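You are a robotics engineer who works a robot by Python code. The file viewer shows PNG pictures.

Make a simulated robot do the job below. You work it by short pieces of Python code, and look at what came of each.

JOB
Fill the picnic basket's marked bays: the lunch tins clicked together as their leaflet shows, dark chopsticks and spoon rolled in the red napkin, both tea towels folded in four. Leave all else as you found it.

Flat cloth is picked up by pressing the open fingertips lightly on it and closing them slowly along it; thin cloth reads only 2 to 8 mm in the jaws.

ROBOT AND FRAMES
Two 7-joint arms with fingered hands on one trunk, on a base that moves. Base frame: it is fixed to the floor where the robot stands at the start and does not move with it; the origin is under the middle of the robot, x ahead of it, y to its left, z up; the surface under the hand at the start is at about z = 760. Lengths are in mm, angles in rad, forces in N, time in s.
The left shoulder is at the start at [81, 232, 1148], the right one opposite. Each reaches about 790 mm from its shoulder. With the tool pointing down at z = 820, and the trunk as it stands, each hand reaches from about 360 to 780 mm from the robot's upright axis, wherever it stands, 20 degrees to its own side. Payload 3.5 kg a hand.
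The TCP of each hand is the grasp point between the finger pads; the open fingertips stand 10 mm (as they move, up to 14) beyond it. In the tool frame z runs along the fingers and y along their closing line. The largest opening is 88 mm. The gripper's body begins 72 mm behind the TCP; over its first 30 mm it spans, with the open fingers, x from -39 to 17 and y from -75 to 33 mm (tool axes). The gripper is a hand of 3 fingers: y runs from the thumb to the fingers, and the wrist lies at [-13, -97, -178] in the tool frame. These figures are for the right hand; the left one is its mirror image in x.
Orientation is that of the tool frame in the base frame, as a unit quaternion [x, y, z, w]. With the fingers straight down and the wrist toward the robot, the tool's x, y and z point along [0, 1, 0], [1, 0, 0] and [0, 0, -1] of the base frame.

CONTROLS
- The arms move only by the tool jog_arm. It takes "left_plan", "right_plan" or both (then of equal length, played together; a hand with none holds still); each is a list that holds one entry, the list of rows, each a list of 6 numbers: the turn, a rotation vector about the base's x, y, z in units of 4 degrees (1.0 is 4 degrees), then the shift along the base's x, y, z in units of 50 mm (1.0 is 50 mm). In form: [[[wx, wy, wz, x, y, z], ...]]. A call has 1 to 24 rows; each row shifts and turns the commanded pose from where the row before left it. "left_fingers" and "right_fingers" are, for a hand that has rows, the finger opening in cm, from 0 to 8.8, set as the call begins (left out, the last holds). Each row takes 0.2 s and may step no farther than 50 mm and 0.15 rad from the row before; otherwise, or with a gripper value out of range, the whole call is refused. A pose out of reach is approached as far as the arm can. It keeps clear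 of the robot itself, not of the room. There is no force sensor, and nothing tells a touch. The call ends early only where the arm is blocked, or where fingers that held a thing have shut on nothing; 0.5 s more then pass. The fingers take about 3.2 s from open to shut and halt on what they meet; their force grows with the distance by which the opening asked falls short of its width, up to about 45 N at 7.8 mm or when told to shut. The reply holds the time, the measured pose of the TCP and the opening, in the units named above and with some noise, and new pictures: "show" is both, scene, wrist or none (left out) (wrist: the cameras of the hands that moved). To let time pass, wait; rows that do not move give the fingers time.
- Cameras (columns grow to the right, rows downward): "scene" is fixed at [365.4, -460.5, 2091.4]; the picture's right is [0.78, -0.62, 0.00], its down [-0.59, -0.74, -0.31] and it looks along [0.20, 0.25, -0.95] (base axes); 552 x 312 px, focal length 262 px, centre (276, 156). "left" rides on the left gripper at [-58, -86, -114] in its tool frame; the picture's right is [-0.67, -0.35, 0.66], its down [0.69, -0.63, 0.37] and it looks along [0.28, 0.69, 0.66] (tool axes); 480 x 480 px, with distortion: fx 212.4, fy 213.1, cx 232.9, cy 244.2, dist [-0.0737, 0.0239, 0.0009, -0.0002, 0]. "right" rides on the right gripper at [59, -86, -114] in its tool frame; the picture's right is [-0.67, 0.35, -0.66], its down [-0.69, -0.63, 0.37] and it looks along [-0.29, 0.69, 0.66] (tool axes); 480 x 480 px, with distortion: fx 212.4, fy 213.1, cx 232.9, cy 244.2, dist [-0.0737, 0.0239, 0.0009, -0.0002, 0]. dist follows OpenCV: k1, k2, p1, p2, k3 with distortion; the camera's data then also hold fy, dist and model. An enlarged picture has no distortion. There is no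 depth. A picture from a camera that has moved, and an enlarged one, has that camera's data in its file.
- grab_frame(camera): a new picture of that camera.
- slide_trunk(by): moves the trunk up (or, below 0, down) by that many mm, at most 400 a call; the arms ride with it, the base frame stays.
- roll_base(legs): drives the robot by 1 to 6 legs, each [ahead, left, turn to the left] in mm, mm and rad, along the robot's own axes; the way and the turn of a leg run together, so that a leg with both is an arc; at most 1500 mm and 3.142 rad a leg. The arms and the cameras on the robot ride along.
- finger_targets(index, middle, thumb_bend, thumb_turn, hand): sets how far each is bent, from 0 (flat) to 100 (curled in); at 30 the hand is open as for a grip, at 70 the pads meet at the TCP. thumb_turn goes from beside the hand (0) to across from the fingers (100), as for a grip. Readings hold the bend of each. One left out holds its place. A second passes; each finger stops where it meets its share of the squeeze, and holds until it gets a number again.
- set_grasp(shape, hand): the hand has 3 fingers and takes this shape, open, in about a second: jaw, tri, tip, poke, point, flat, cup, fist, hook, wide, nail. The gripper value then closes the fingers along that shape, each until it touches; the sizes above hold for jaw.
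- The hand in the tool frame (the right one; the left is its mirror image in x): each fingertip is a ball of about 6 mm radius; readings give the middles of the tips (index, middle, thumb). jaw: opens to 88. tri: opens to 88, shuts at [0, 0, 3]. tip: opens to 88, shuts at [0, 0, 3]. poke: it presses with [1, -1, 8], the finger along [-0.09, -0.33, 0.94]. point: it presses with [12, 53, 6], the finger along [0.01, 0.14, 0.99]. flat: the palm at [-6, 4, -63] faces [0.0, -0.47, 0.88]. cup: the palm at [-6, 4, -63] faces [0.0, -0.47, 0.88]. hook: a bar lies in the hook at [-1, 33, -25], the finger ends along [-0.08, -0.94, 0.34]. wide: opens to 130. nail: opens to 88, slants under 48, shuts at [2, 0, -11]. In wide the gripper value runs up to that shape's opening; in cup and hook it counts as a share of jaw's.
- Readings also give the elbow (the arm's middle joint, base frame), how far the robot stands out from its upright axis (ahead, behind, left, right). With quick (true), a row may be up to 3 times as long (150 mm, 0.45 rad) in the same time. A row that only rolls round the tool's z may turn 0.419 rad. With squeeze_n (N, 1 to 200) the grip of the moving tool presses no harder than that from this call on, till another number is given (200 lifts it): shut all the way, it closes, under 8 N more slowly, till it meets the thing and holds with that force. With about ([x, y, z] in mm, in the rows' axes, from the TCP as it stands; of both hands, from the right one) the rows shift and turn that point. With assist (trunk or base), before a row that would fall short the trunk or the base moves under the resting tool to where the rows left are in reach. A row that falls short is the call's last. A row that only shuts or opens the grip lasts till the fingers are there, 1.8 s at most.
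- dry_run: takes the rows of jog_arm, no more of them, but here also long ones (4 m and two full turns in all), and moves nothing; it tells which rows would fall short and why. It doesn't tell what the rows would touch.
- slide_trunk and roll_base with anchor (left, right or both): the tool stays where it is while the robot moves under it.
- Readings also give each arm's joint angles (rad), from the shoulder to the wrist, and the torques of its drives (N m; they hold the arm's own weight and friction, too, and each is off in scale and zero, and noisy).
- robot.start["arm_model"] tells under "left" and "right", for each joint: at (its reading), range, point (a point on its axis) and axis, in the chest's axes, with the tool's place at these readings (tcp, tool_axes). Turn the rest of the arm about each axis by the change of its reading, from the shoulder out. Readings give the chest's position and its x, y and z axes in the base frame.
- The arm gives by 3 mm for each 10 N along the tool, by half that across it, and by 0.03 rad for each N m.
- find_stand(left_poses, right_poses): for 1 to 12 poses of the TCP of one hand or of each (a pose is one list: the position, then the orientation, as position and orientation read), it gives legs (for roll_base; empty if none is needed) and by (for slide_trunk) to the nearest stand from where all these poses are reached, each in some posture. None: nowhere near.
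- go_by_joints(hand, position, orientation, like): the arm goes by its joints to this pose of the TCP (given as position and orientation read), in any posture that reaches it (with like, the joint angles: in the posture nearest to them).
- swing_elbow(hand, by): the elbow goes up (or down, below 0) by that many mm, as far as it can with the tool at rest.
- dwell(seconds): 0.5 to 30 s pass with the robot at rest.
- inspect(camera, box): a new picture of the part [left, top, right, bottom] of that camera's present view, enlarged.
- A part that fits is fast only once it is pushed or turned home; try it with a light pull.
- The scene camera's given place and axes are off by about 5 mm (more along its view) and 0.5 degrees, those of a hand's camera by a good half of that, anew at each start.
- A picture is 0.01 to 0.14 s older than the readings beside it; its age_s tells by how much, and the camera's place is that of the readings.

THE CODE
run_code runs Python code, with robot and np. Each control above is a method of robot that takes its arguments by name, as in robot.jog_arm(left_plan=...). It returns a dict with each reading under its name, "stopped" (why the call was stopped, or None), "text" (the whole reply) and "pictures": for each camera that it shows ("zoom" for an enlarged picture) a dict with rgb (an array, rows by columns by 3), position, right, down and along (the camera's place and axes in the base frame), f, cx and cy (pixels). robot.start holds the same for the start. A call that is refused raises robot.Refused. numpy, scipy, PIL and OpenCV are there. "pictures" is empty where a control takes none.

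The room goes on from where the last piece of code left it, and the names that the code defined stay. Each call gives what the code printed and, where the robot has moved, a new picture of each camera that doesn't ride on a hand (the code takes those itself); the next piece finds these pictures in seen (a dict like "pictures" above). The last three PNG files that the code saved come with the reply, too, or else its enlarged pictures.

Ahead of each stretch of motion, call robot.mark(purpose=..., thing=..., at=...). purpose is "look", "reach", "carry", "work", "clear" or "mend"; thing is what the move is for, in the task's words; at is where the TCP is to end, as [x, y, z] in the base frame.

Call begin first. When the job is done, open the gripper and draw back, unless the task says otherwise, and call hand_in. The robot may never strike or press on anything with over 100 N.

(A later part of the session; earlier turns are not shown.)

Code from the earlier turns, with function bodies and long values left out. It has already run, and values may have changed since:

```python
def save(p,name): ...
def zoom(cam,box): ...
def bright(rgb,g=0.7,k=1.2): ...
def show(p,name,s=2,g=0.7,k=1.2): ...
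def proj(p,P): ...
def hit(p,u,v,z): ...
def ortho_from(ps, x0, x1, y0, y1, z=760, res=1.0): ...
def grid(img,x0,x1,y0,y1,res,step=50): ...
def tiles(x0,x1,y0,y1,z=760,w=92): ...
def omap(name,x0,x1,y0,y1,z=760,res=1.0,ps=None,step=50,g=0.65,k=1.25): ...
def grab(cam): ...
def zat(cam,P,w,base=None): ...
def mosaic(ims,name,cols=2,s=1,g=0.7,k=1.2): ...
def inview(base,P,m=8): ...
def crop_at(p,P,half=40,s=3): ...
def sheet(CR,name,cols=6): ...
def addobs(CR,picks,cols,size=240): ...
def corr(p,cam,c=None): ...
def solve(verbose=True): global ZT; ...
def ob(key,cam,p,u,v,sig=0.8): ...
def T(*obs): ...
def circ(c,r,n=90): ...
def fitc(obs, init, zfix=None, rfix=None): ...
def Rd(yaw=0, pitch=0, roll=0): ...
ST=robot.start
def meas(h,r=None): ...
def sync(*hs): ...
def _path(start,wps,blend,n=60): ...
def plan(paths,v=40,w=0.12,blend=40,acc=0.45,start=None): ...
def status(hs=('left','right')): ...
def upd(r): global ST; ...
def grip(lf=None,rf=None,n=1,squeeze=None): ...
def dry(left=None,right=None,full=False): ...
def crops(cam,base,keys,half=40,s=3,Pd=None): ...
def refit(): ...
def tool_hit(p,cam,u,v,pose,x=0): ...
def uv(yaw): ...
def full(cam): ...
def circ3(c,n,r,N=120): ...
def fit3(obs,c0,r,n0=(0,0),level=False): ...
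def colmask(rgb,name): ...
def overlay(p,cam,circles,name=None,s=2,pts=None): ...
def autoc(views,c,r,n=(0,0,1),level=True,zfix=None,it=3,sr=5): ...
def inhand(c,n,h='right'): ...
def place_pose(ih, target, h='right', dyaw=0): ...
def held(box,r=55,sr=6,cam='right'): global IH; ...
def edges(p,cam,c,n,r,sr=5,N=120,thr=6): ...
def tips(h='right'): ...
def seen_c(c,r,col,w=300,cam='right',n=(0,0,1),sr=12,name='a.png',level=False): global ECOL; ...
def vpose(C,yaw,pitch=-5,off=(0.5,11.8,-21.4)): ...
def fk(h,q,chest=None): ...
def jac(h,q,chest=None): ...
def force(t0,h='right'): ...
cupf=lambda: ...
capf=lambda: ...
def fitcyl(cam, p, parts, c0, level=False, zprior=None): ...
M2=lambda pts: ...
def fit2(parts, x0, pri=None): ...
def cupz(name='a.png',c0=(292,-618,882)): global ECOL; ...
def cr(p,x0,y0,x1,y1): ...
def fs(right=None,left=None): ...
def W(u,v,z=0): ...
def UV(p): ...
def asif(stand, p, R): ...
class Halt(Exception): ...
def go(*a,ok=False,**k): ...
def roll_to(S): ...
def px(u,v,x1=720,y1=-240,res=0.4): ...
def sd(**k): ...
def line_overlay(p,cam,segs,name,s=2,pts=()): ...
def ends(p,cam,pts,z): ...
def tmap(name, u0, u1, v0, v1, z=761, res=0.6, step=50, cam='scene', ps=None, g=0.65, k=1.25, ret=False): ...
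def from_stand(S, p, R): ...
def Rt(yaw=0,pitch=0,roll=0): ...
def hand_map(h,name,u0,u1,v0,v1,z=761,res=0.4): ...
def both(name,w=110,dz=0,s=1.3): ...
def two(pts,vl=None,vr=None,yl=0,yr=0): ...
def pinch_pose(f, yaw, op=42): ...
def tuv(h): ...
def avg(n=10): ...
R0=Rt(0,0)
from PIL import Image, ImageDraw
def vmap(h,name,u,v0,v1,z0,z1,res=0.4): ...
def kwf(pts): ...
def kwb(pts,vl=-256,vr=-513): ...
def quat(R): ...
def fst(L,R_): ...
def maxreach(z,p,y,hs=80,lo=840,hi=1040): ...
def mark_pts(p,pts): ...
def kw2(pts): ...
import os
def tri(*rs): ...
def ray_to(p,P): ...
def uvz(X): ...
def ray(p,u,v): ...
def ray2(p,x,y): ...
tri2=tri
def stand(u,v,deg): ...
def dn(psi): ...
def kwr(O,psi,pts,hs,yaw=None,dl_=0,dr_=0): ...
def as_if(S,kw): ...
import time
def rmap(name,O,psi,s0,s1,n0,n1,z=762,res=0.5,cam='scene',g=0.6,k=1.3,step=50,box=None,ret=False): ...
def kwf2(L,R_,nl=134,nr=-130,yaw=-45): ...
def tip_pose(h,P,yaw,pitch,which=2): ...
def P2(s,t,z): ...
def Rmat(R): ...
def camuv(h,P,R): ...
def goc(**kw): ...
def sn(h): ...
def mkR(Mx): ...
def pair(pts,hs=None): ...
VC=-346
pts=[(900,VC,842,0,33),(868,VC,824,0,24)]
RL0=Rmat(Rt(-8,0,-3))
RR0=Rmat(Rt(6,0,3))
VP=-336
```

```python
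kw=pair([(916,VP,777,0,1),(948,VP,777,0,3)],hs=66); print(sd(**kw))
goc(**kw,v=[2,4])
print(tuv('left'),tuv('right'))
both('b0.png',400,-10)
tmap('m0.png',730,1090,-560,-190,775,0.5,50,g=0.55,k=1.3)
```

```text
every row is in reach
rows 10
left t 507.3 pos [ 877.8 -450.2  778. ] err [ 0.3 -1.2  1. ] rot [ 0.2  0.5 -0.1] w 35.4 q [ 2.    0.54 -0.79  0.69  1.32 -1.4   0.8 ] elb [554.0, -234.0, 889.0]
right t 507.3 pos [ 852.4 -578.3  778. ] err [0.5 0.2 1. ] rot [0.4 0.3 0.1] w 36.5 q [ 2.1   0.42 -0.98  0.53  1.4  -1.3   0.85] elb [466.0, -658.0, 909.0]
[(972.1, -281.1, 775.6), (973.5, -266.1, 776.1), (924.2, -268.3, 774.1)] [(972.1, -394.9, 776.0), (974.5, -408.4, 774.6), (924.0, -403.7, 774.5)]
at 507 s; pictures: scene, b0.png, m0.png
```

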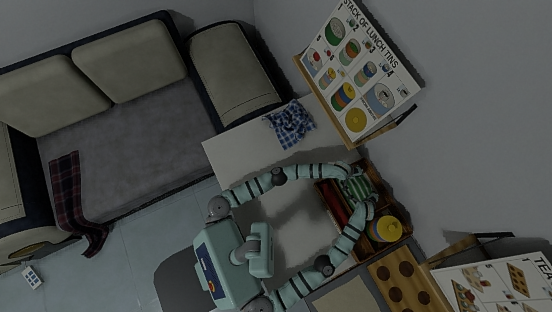

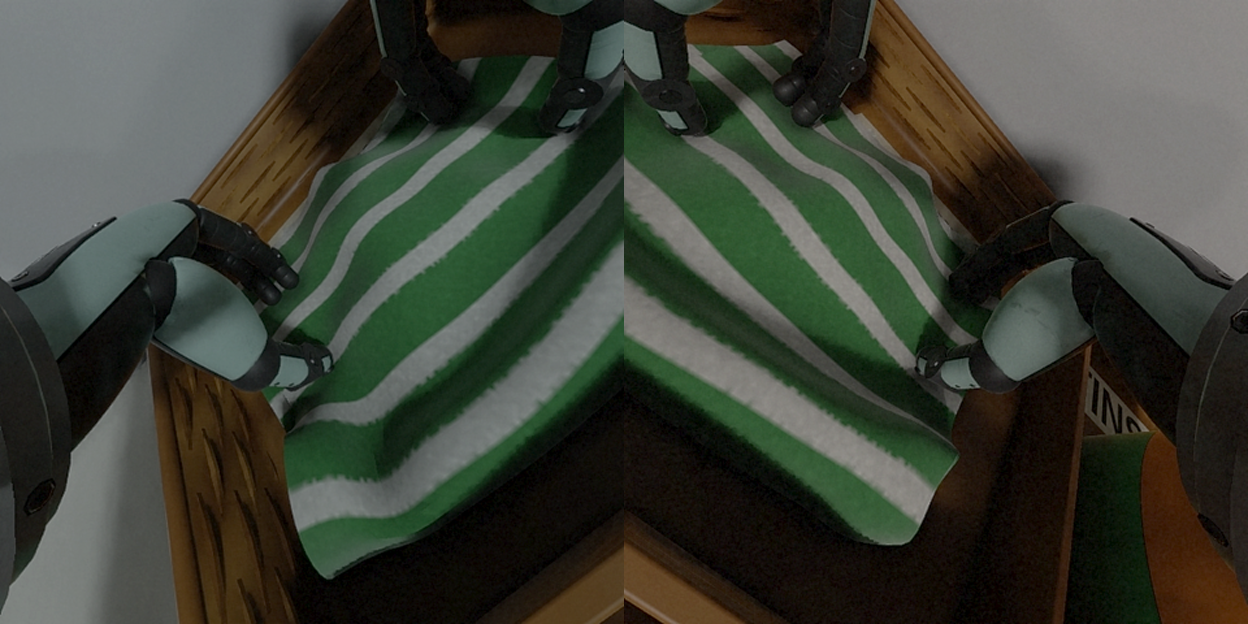

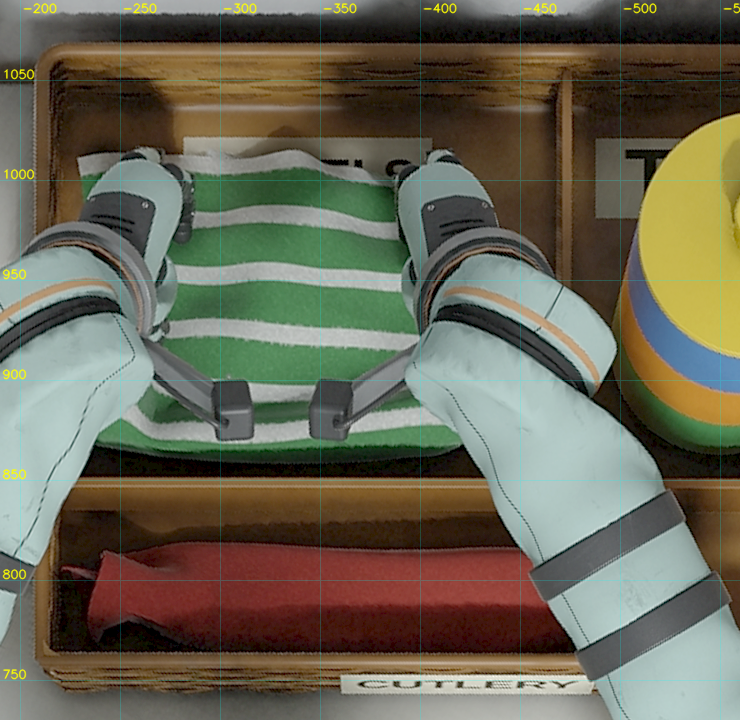

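```python
robot.mark(purpose='clear',thing='green tea towel in the towels bay',at=W(780,-400,900).tolist())
kw=pair([(944,VP,812,0,4),(905,VP,868,0,8),(790,VP+6,900,0,8)],hs=70); print(sd(**kw))
goc(**kw,v=[10,18,24])
tmap('m1.png',730,1090,-660,-190,775,0.5,50,g=0.55,k=1.3)
tmap('m0.png',650,960,-10,300,770,0.27,50,g=0.6,k=1.3)
```

```text
every row is in reach
rows 14
left t 510.6 pos [ 725.4 -409.5  897.5] err [ 0.9 -1.  -2.5] rot [-0.  -0.   0.4] w 36.0 q [ 2.    0.97 -0.79  1.7   1.69 -1.95  1.56] elb [547.0, -108.0, 926.0]
right t 510.6 pos [ 697.5 -546.7  897.5] err [ 0.2 -0.9 -2.5] rot [-0.1  0.2  0. ] w 35.4 q [ 2.18  0.88 -1.02  1.62  1.68 -1.86  1.67] elb [422.0, -778.0, 962.0]
at 511 s; pictures: scene, m1.png, m0.png
```

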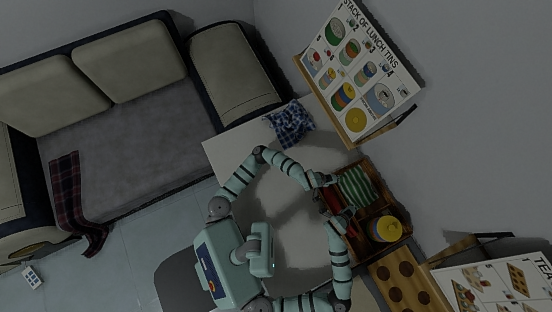

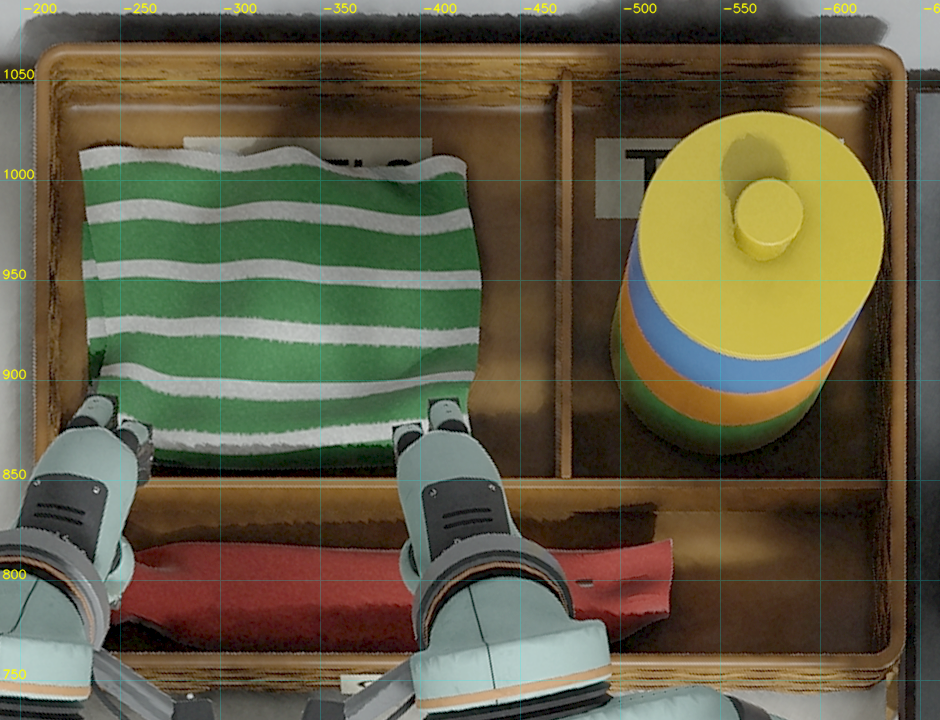

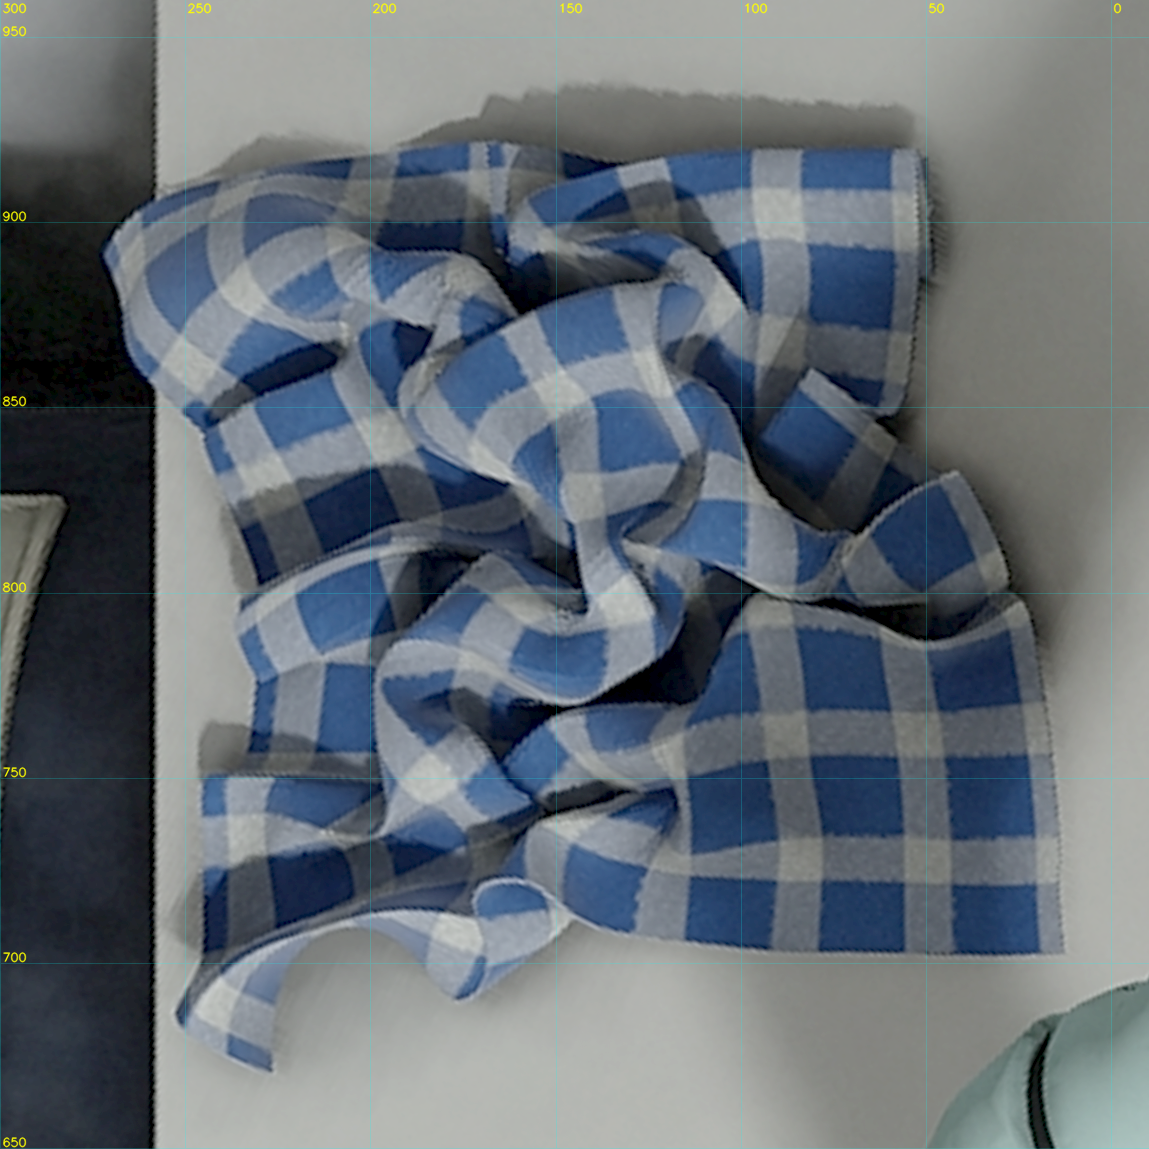

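```python
robot.mark(purpose='reach',thing='blue tea towel, near corners',at=W(732,30,850).tolist())
r=robot.slide_trunk(by=130,anchor='both'); upd(r); sync(); status(); assert not ST['stopped']
print(ST['trunk travel left (down, up)'],ST['chest position'])
r=roll_to(stand(65,-15,0)); assert not ST['stopped']
kw=dict(left=[(W(700,240,860),R0)],right=[(W(730,32,845),Rt(0,1))]); print(sd(**kw))
goc(**kw,lf=36,rf=30,v=22)
print(tuv('left'),tuv('right'))
a=zat('left',W(692,225,775),130); s=zat('scene',W(692,225,775),18)
pts=[(W(671,226,z),(255,0,0)) for z in (760,770,780,790,800)]+[(W(700,200,760),(255,255,0)),(W(700,250,760),(0,255,255))]
mosaic([mark_pts(corr(a,'left'),pts),mark_pts(corr(s,'scene'),pts)],'z.png',cols=2,s=1.5,g=0.6,k=1.3)
hand_map('right','hr.png',670,820,-20,130,z=762,res=0.25)
```

```text
left t 513.3 pos [ 725.6 -409.8  896.5] err [0. 0. 0.] rot [0. 0. 0.] w 36.0 q [ 1.49  0.78 -0.92  1.51  1.23 -1.46  1.32] elb [479.0, -103.0, 1010.0]
right t 513.3 pos [ 698.7 -546.6  896.6] err [0. 0. 0.] rot [0. 0. 0.] w 35.4 q [ 1.68  0.7  -1.18  1.42  1.26 -1.39  1.49] elb [367.0, -755.0, 1049.0]
[-138.0, 316.0] [84.4, -382.1, 1051.3]
base [62.1, -32.0, -0.198] [ 67.1 -19.3] wanted [ 60.849 -27.34   -0.195]
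left t 516.1 pos [756.  -68.3 897.9] err [0. 0. 0.] rot [0. 0. 0.] w 36.0 q [ 1.49  0.79 -0.92  1.51  1.23 -1.46  1.32] elb [510.0, 239.0, 1011.0]
right t 516.1 pos [ 728.8 -205.2  897.8] err [0. 0. 0.] rot [0. 0. 0.] w 35.4 q [ 1.68  0.7  -1.18  1.43  1.26 -1.38  1.49] elb [397.0, -414.0, 1049.0]
every row is in reach
rows 9
left t 518.3 pos [733.5 100.4 859.7] err [ 0.2  0.9 -0.3] rot [-0.  -0.3 -0.1] w 36.0 q [ 1.26  1.18 -0.85  1.74  1.39 -1.46  1.29] elb [459.0, 357.0, 1015.0]
right t 518.3 pos [ 722.1 -109.8  845.2] err [-0.2  0.6  0.2] rot [ 0.  -0.1 -0.1] w 28.7 q [ 1.73  0.37 -1.24  1.16  1.3  -1.55  1.68] elb [424.0, -317.0, 1031.0]
[(724.6, 234.5, 856.1), (723.9, 249.6, 857.3), (675.5, 240.5, 856.7)] [(751.1, 37.1, 841.5), (750.4, 22.7, 841.5), (707.7, 32.6, 843.0)]
at 518 s; pictures: scene, z.png, hr.png
```

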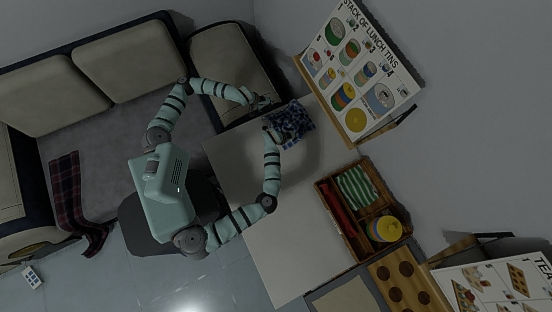

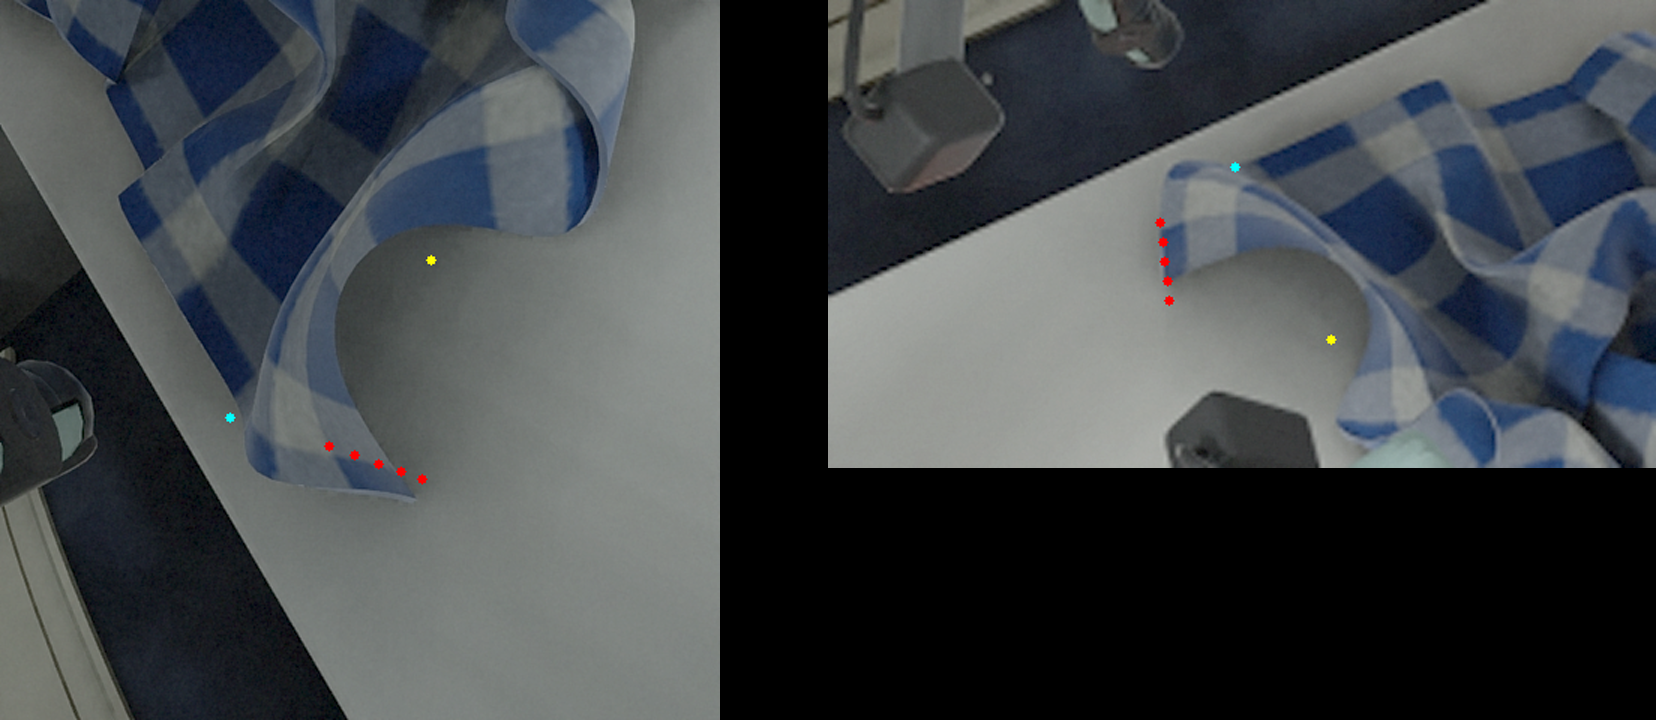

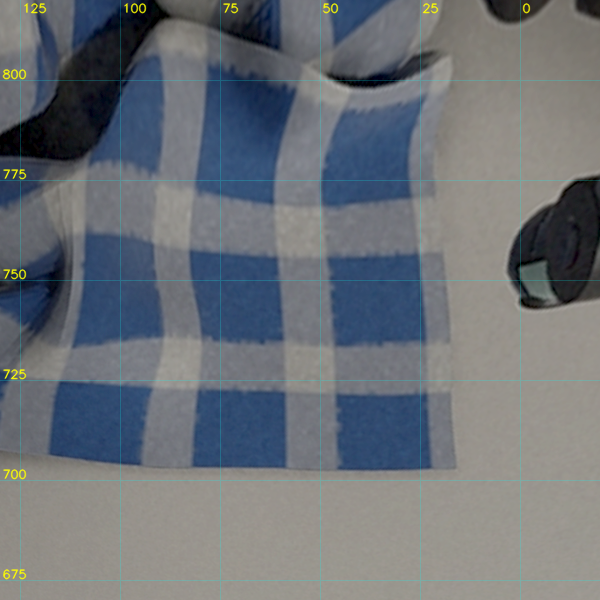

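```python
ac=corr(a,'left'); sc=corr(s,'scene')
for nm,(x1,y1),(x2,y2) in [('A corner',(415,498),(1168,283)),('B',(256,470),(1174,168)),('band x edge',(300,487),(1163,205)),('band x edge2',(345,491),(1162,232)),('cross',(292,420),(1205,203)),('near edge band1 in',(400,470),(1178,277)),('near edge band1 out',(368,422),(1200,265)),('near band2',(337,312),(1283,248)),('far curl',(570,232),(1343,430))]:
    X,e=tri2(ray2(ac,x1/1.5,y1/1.5),ray2(sc,(x2-828)/1.5,y2/1.5)); print(nm,uvz(X),e)
b=zat('right',W(690,215,780),70); print(np.round(proj(corr(grab('right'),'right'),np.array([W(690,215,780)]))))
```

```text
A corner [671.6 230.5 757.2] [1.7, 1.7]
B [682.4 245.3 780.7] [1.1, 1.1]
band x edge [677.5 241.5 774.5] [0.5, 0.5]
band x edge2 [674.2 236.4 771.6] [1.1, 1.1]
cross [685.1 234.3 781. ] [0.7, 0.7]
near edge band1 in [673.8 227.8 764.7] [1.0, 1.0]
near edge band1 out [679.  224.6 774. ] [0.2, 0.2]
near band2 [696.5 217.3 777.9] [0.9, 0.9]
far curl [692.  179.5 755.5] [1.4, 1.4]
[[-89. 166.]]
at 518 s; pictures: 1515_zoom.png
```

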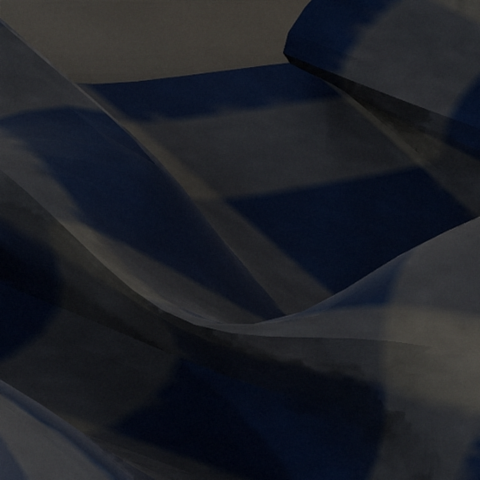

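```python
gl=np.array([691.0,231.0]); gr=np.array([729.5,31.0]); RLb=Rt(20,0); R1=Rt(0,1)
kw=dict(left=[(W(*gl,812),RLb),(W(*gl,770),RLb)],right=[(W(*gr,800),R1),(W(*gr,766),R1)]); print(sd(**kw))
goc(**kw,lf=36,rf=33,v=[14,6],squeeze=20)
print(tuv('left'),tuv('right'))
robot.mark(purpose='work',thing='blue tea towel: pinch the near corners',at=W(gr[0]+4,gr[1],767).tolist())
gl=gl+[2,1]; gr=gr+[4,0]
go(left=[(W(*gl,770),RLb)],right=[(W(*gr,766),R1)],lf=16,rf=16,v=1.2,squeeze=20,ok=True)
print(tuv('left'),tuv('right'))
both('b0.png',140,0)
```

```text
every row is in reach
rows 12
left t 521.2 pos [722.4  93.6 770.2] err [-0.3  1.2  0.2] rot [-0.  -0.4 -0.3] w 36.0 q [ 1.18  1.03 -0.97  1.72  1.14 -1.59  1.81] elb [464.0, 332.0, 971.0]
right t 521.2 pos [ 721.5 -110.3  770.5] err [-0.1  1.   4.5] rot [ 0.1 -0.1  0. ] w 32.6 q [ 1.63  0.3  -1.32  1.07  1.16 -1.38  1.66] elb [419.0, -307.0, 993.0]
[(715.8, 234.4, 766.7), (710.1, 248.3, 767.8), (667.5, 223.4, 767.1)] [(751.5, 36.8, 767.2), (752.1, 22.6, 766.6), (706.2, 32.1, 768.0)]
rows 4
left t 523.4 pos [725.   93.6 770.4] err [0.1 0.6 0.4] rot [ 0.  -0.3 -0.3] w 7.1 q [ 1.18  1.02 -0.97  1.7   1.14 -1.59  1.8 ] elb [465.0, 331.0, 970.0]
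right t 523.4 pos [ 725.4 -111.   769.6] err [-0.2  1.1  3.6] rot [ 0.2 -0.2  0. ] w 7.7 q [ 1.63  0.3  -1.32  1.04  1.15 -1.37  1.65] elb [419.0, -305.0, 993.0]
[(701.8, 230.1, 766.8), (697.4, 244.3, 767.9), (685.0, 228.4, 768.2)] [(738.6, 37.3, 766.2), (741.7, 23.0, 767.5), (726.3, 33.5, 769.3)]
at 524 s; pictures: scene, b0.png
```

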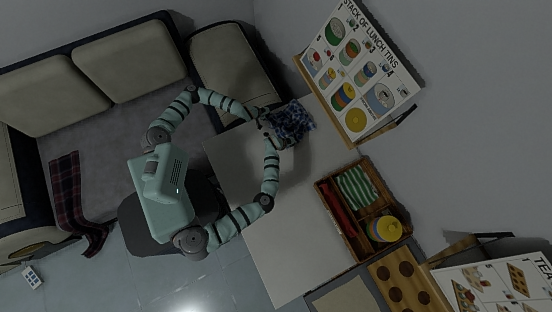

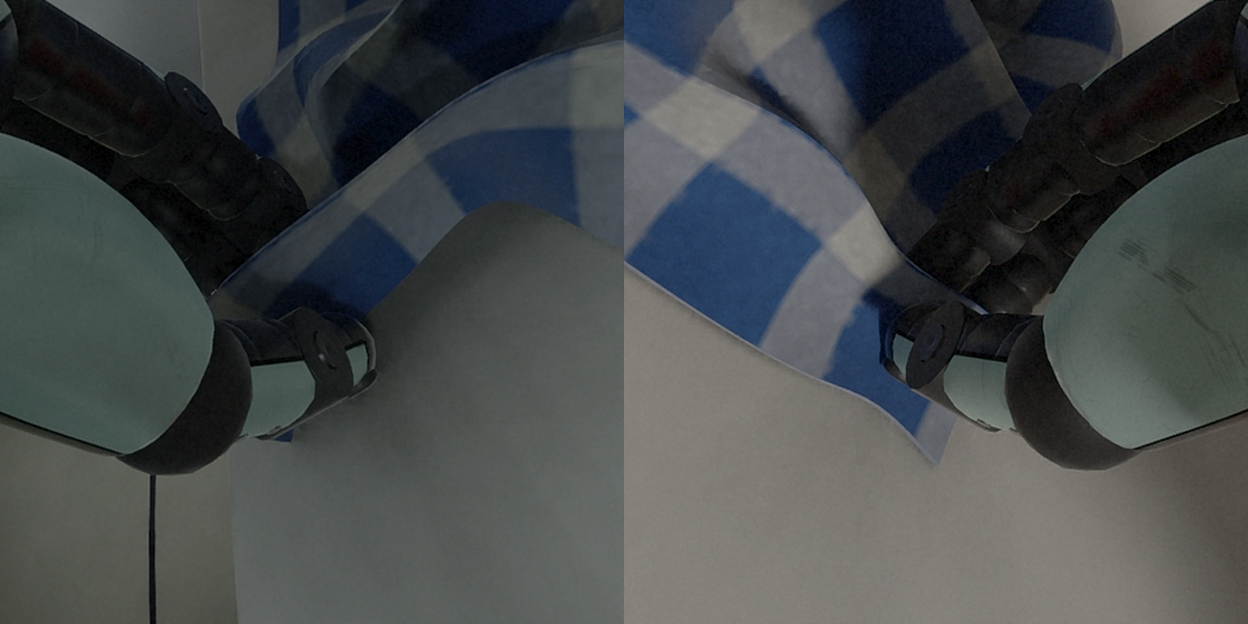

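```python
go(left=[(W(*gl,771),RLb)],right=[(W(*gr,767.5),R1)],lf=0,rf=0,v=0.4,squeeze=15,ok=True)
robot.mark(purpose='work',thing='blue tea towel: lift it by two corners',at=W(715,5,870).tolist())
go(left=[(W(693,230,800),RLb),(W(700,222,870),Rt(8,4))],right=[(W(730,29,800),R1),(W(712,5,870),Rt(0,4))],v=[8,16],ok=True)
print(tuv('left'),tuv('right'))
both('b0.png',300,0)
```

```text
rows 4
left t 525.0 pos [724.9  93.7 771.1] err [0.  0.7 0.1] rot [ 0.  -0.3 -0.3] w 2.5 q [ 1.18  1.03 -0.97  1.71  1.14 -1.59  1.8 ] elb [465.0, 331.0, 971.0]
right t 525.0 pos [ 725.6 -111.2  769.5] err [0.  0.9 2. ] rot [-0.  -0.2  0. ] w 4.3 q [ 1.63  0.3  -1.32  1.05  1.15 -1.37  1.65] elb [419.0, -305.0, 993.0]
rows 10
left t 527.5 pos [730.3  83.1 869.9] err [ 0.5  1.3 -0.1] rot [-0.1 -0.2  0. ] w 0.0 q [ 1.31  1.14 -0.9   1.81  1.3  -1.58  1.58] elb [466.0, 346.0, 1018.0]
right t 527.5 pos [ 699.2 -132.4  870.2] err [-0.2  1.   0.2] rot [-0.1  0.1  0.2] w 4.1 q [ 1.73  0.51 -1.25  1.4   1.32 -1.62  1.8 ] elb [418.0, -358.0, 1045.0]
[(705.6, 217.4, 867.5), (702.0, 233.1, 867.3), (695.7, 223.1, 868.5)] [(716.6, 13.2, 868.4), (716.1, -2.5, 869.4), (705.8, 6.7, 868.5)]
at 528 s; pictures: scene, b0.png
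```

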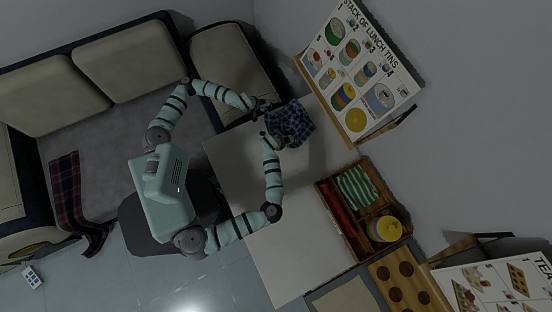

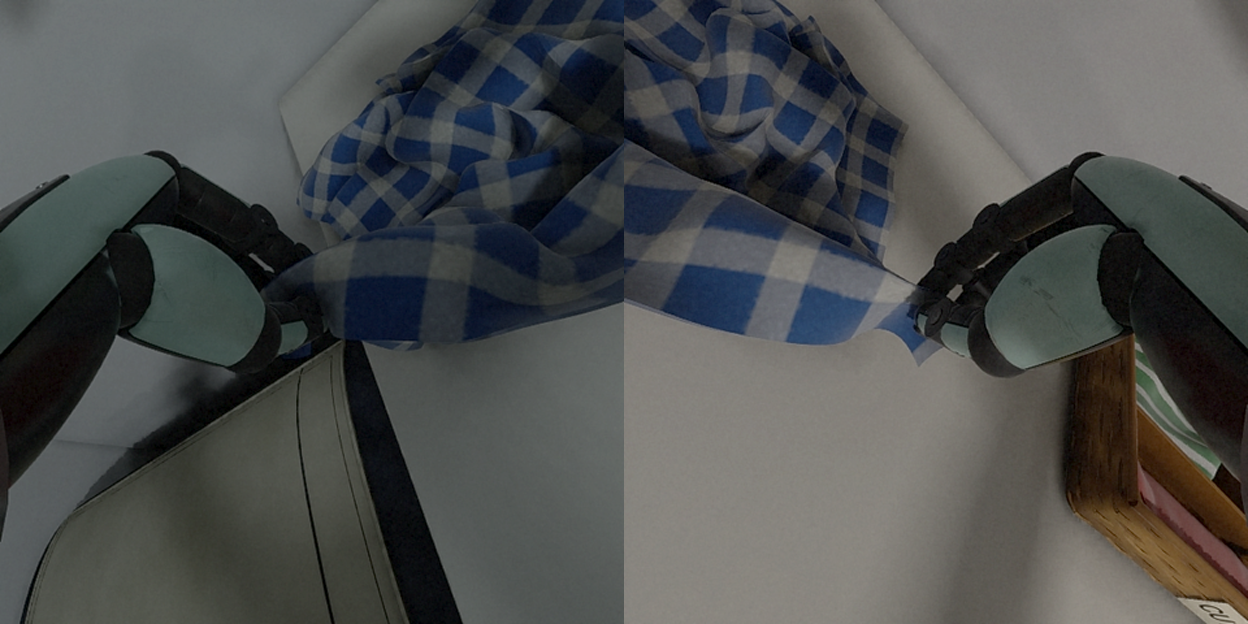

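```python
robot.mark(purpose='work',thing='blue tea towel: let it hang and spread it',at=W(670,-110,1192).tolist())
pts=[(715,1000,14,95,114),(705,1140,26,60,122),(660,1194,28,20,128)]
print(sd(**kw2(pts)))
go(**kw2(pts),v=[28,28,18],squeeze=18,ok=True)
time.sleep(1.0)
vmap('left','vl.png',664,-170,210,740,1220,res=0.6); vmap('right','vr.png',664,-170,210,740,1220,res=0.6)
a=np.array(Image.open('vl.png')); b=np.array(Image.open('vr.png')); Image.fromarray(np.hstack([a,b])).save('vl.png'); os.remove('vr.png')
q=grab('left'); r_=grab('right'); mosaic([q,r_],'z2.png',cols=2,s=1.4,g=0.6,k=1.3)
ps=zat('scene',W(670,20,1000),130); show(ps,'z.png',s=2,g=0.6,k=1.3)
O3=np.array([545.0,-95.0]); psi3=-47
p1=[(-25,1192,0),(-12,1160,3),(90,1050,15),(215,915,26),(212,890,22),(160,870,12),(105,835,0),(45,778,-8),(30,778,-4)]
for S in [(10,-50,-22),(10,-70,-20),(20,-40,-26)]:
    print(S,sd(**as_if(stand(*S),kwr(O3,psi3,p1,132,-44)))[:300])
```

```text
every row is in reach
rows 16
left t 531.5 pos [ 677.1   17.5 1194.2] err [0.9 0.5 0.2] rot [-0.2 -0.   0.1] w 0.0 q [ 1.91  1.15 -0.76  1.86  1.62 -1.96  1.65] elb [475.0, 304.0, 1155.0]
right t 531.5 pos [ 627.3 -233.8 1194.9] err [0.8 0.3 0.9] rot [ 0.  -0.1  0.3] w 4.1 q [ 2.12  1.   -1.01  1.78  1.61 -1.93  1.8 ] elb [339.0, -450.0, 1193.0]
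(10, -50, -22) every row is in reach
(10, -70, -20) every row is in reach
(20, -40, -26) every row is in reach
at 534 s; pictures: scene, vl.png, z2.png, z.png
```

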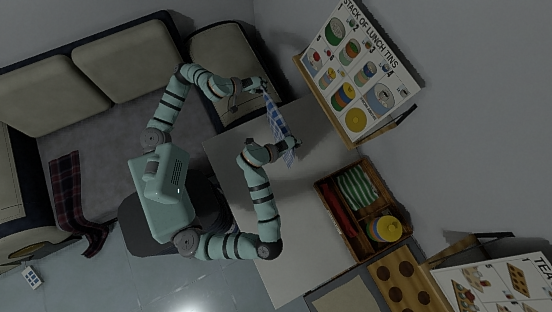

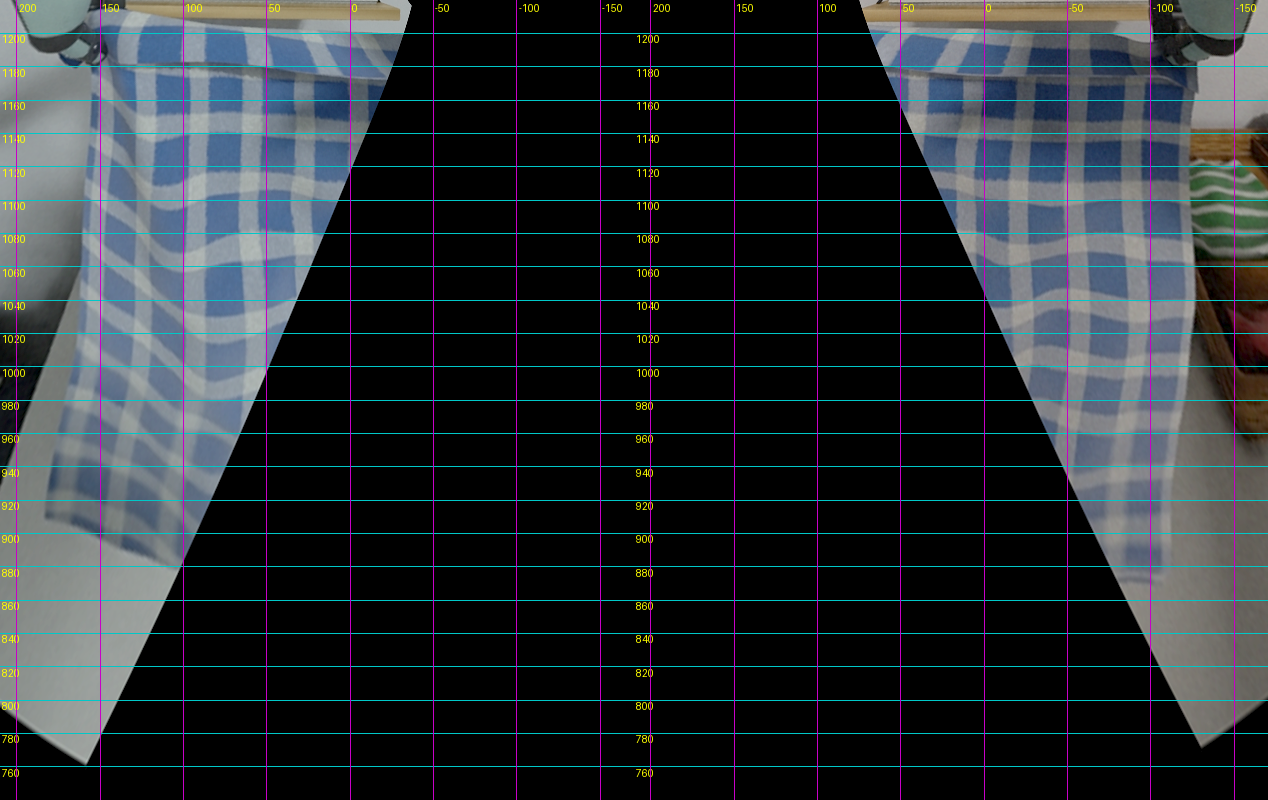

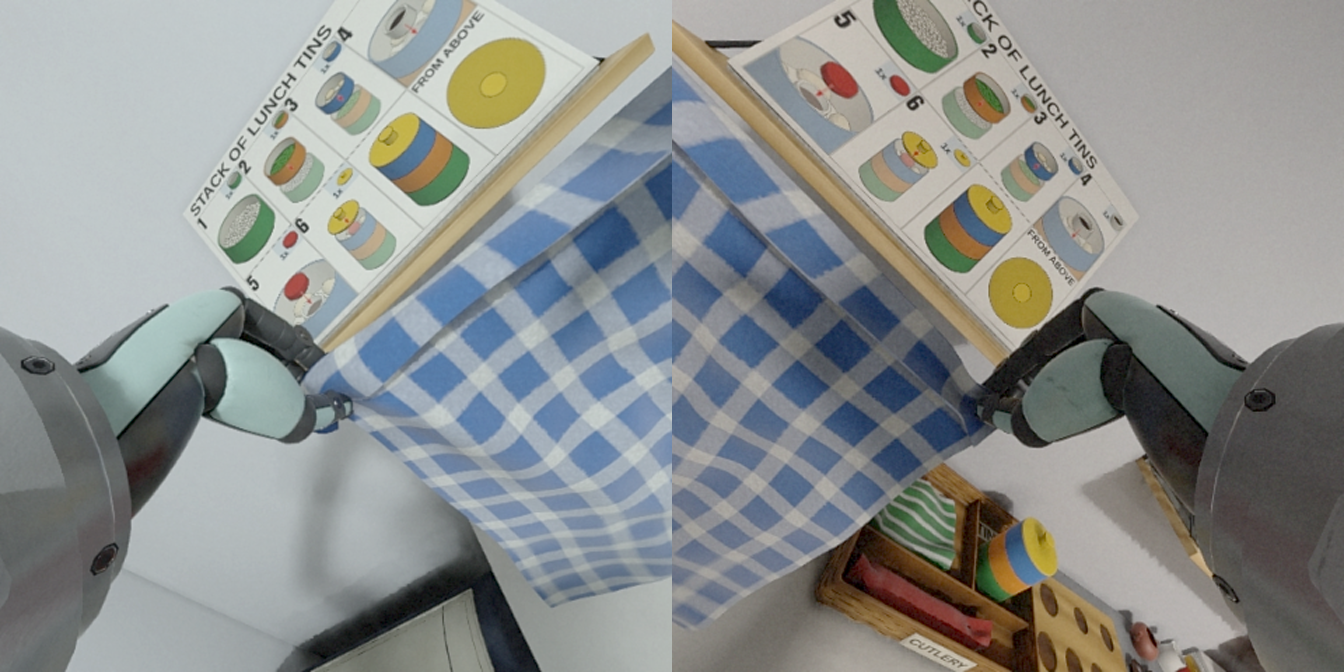

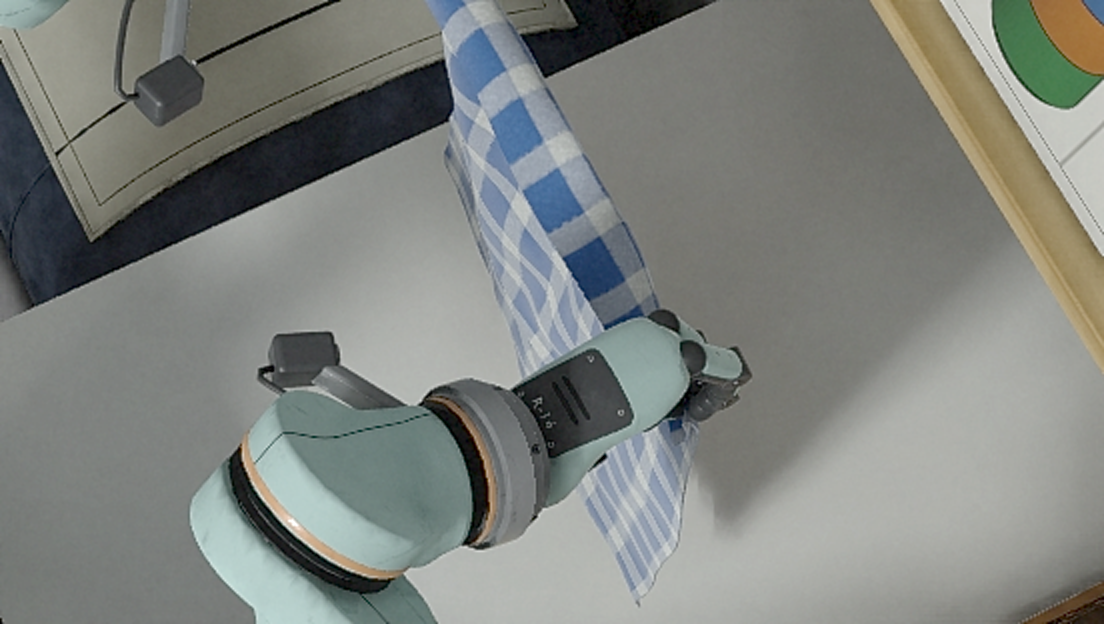

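```python
X,e=tri2(ray2(corr(q,'left'),552/1.4,607/1.4),ray2(corr(ps,'scene'),447/2,150/2)); print('BL',uvz(X),e)
X,e=tri2(ray2(corr(r_,'right'),(693-672)/1.4,628/1.4),ray2(corr(ps,'scene'),638/2,603/2)); print('BR',uvz(X),e)
print(tuv('left'),tuv('right'))
a=zat('left',np.array(ST['left_position']),90); b=zat('right',np.array(ST['right_position']),90); mosaic([a,b],'z.png',cols=2,s=1.3,g=0.6,k=1.3)
```

```text
BL [684.4 189.4 869.6] [3.9, 3.9]
BR [ 663.9 -105.2  840.2] [0.4, 0.4]
[(666.7, 142.6, 1193.5), (665.2, 157.7, 1193.6), (658.4, 148.5, 1191.0)] [(666.0, -105.6, 1195.8), (665.2, -115.9, 1196.0), (656.0, -108.6, 1191.0)]
at 534 s; pictures: z.png
```

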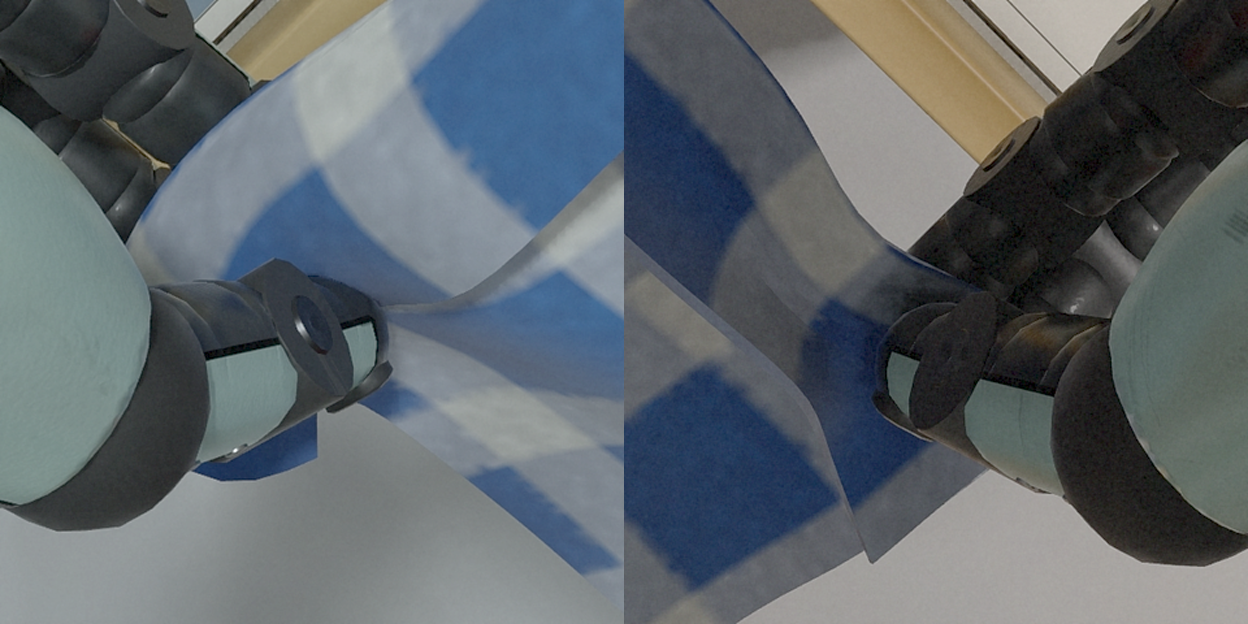

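```python
d3,n3=dn(psi3)
def kwf3(L,R_,nl=131,nr=-131,yaw=-44,O=None,ps=None):
    O=O3 if O is None else O; d,n=dn(psi3 if ps is None else ps)
    return dict(left=[(W(*(O+s*d+nl*n),z),Rt(yaw,p)) for s,z,p in L],right=[(W(*(O+s*d+nr*n),z),Rt(yaw,p)) for s,z,p in R_])
robot.mark(purpose='carry',thing='blue tea towel to the free table, for the first fold',at=W(430,-170,1170).tolist())
r=roll_to(stand(12,-50,-23)); assert not ST['stopped']
R_=[(-28,1165,2)]; L=[(s,z-22,p) for s,z,p in R_]
kw=kwf3(L,R_); print(sd(**kw))
go(**kw,v=14,ok=True); assert not ST['stopped']
time.sleep(2.0)
ps=zat('scene',W(530,-75,950),110); show(ps,'z.png',s=2,g=0.6,k=1.3)
q=grab('left'); r_=grab('right'); mosaic([q,r_],'z2.png',cols=2,s=1.4,g=0.6,k=1.3)
```

```text
base [-3.1, -49.9, -0.598] [  6.7 -49.6] wanted [  2.06  -51.379  -0.597]
left t 535.4 pos [ 587.2 -245.1 1193.7] err [0. 0. 0.] rot [0. 0. 0.] w 0.0 q [ 1.91  1.15 -0.76  1.86  1.61 -1.96  1.65] elb [512.0, 97.0, 1155.0]
right t 535.4 pos [ 442.6 -457.3 1193.7] err [0. 0. 0.] rot [0. 0. 0.] w 4.1 q [ 2.12  1.   -1.    1.79  1.6  -1.93  1.8 ] elb [91.0, -545.0, 1193.0]
every row is in reach
rows 17
left t 539.5 pos [ 611.3 -105.9 1143.7] err [-1.4  0.3  0.7] rot [-0.1  0.1  0. ] w 0.0 q [ 1.69  1.47 -0.6   1.68  2.29 -1.95  0.97] elb [492.0, 198.0, 1137.0]
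right t 539.5 pos [ 389.1 -244.5 1164.8] err [-1.  -0.2 -0.2] rot [-0.1  0.1  0.4] w 4.1 q [ 2.71  0.58 -1.45  1.53  2.61 -2.26  2.61] elb [129.0, -384.0, 1308.0]
at 541 s; pictures: scene, z.png, z2.png
```

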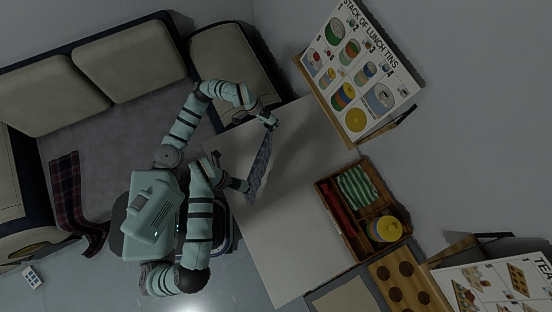

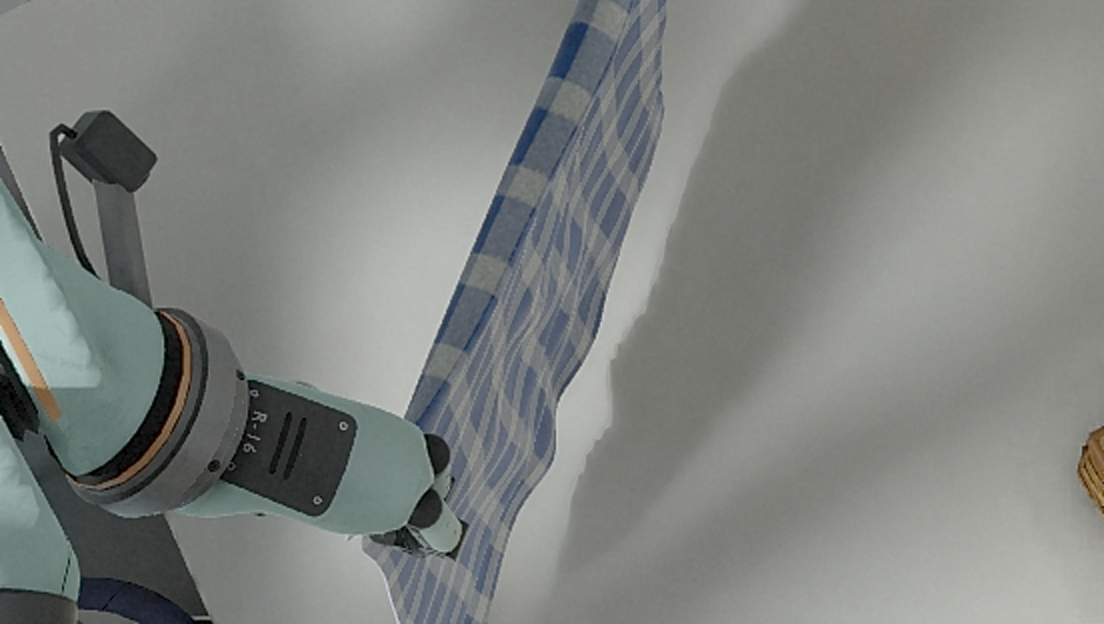

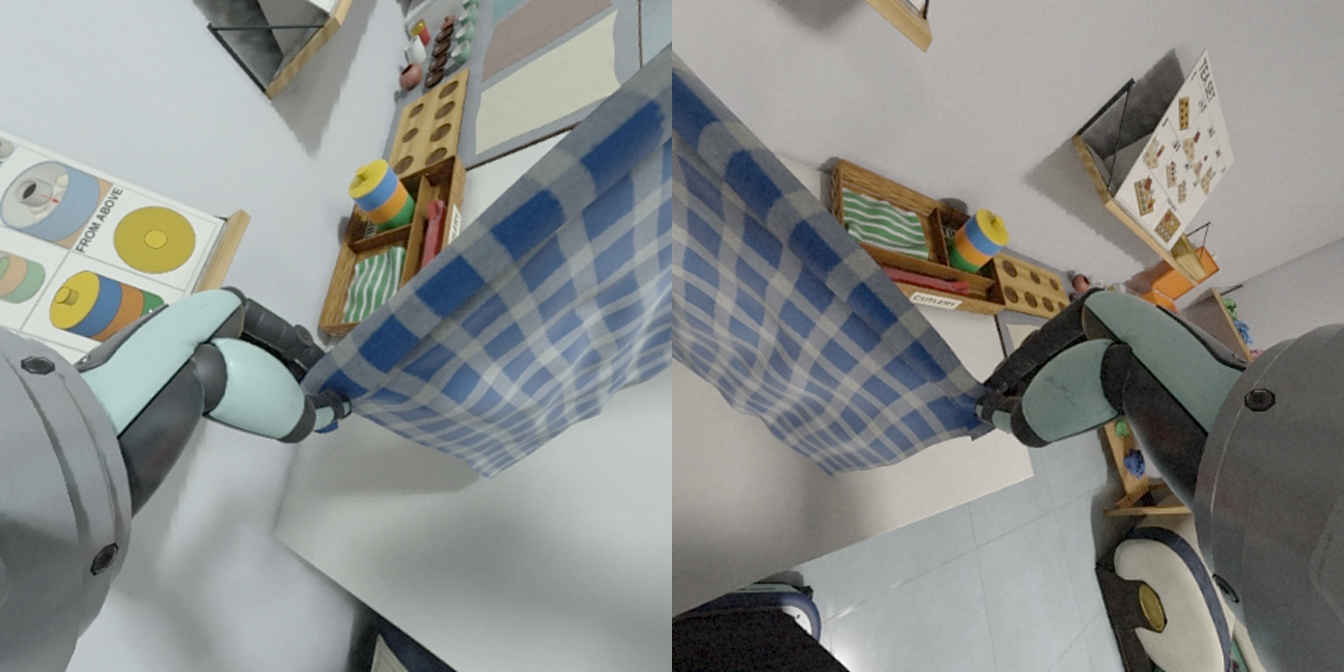

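```python
robot.mark(purpose='work',thing='blue tea towel: first fold',at=W(*(O3+42*d3-131*n3),776).tolist())
R_=[(-22,1128,3),(12,1100,6),(105,1008,15),(212,900,26)]; L=[(s,z-21,p) for s,z,p in R_]
kw=kwf3(L,R_); print(sd(**kw))
go(**kw,v=16,ok=True); assert not ST['stopped']
rmap('m0.png',O3,psi3,-80,270,-220,220)
q=grab('left'); r_=grab('right'); mosaic([q,r_],'z2.png',cols=2,s=1.4,g=0.6,k=1.3)
```

```text
every row is in reach
rows 24
left t 546.5 pos [ 737.9 -311.   879. ] err [-1.3 -0.8  0. ] rot [ 0.  -0.2 -0.1] w 0.0 q [ 1.18  0.82 -0.57  1.33  1.08 -0.84  0.47] elb [507.0, 78.0, 946.0]
right t 546.5 pos [ 515.6 -449.   898.7] err [-0.9 -0.7 -1.3] rot [ 0.2 -0.   0.1] w 2.1 q [ 1.97  0.59 -1.67  1.62  1.3  -1.9   2.57] elb [195.0, -490.0, 1112.0]
at 547 s; pictures: scene, m0.png, z2.png
```

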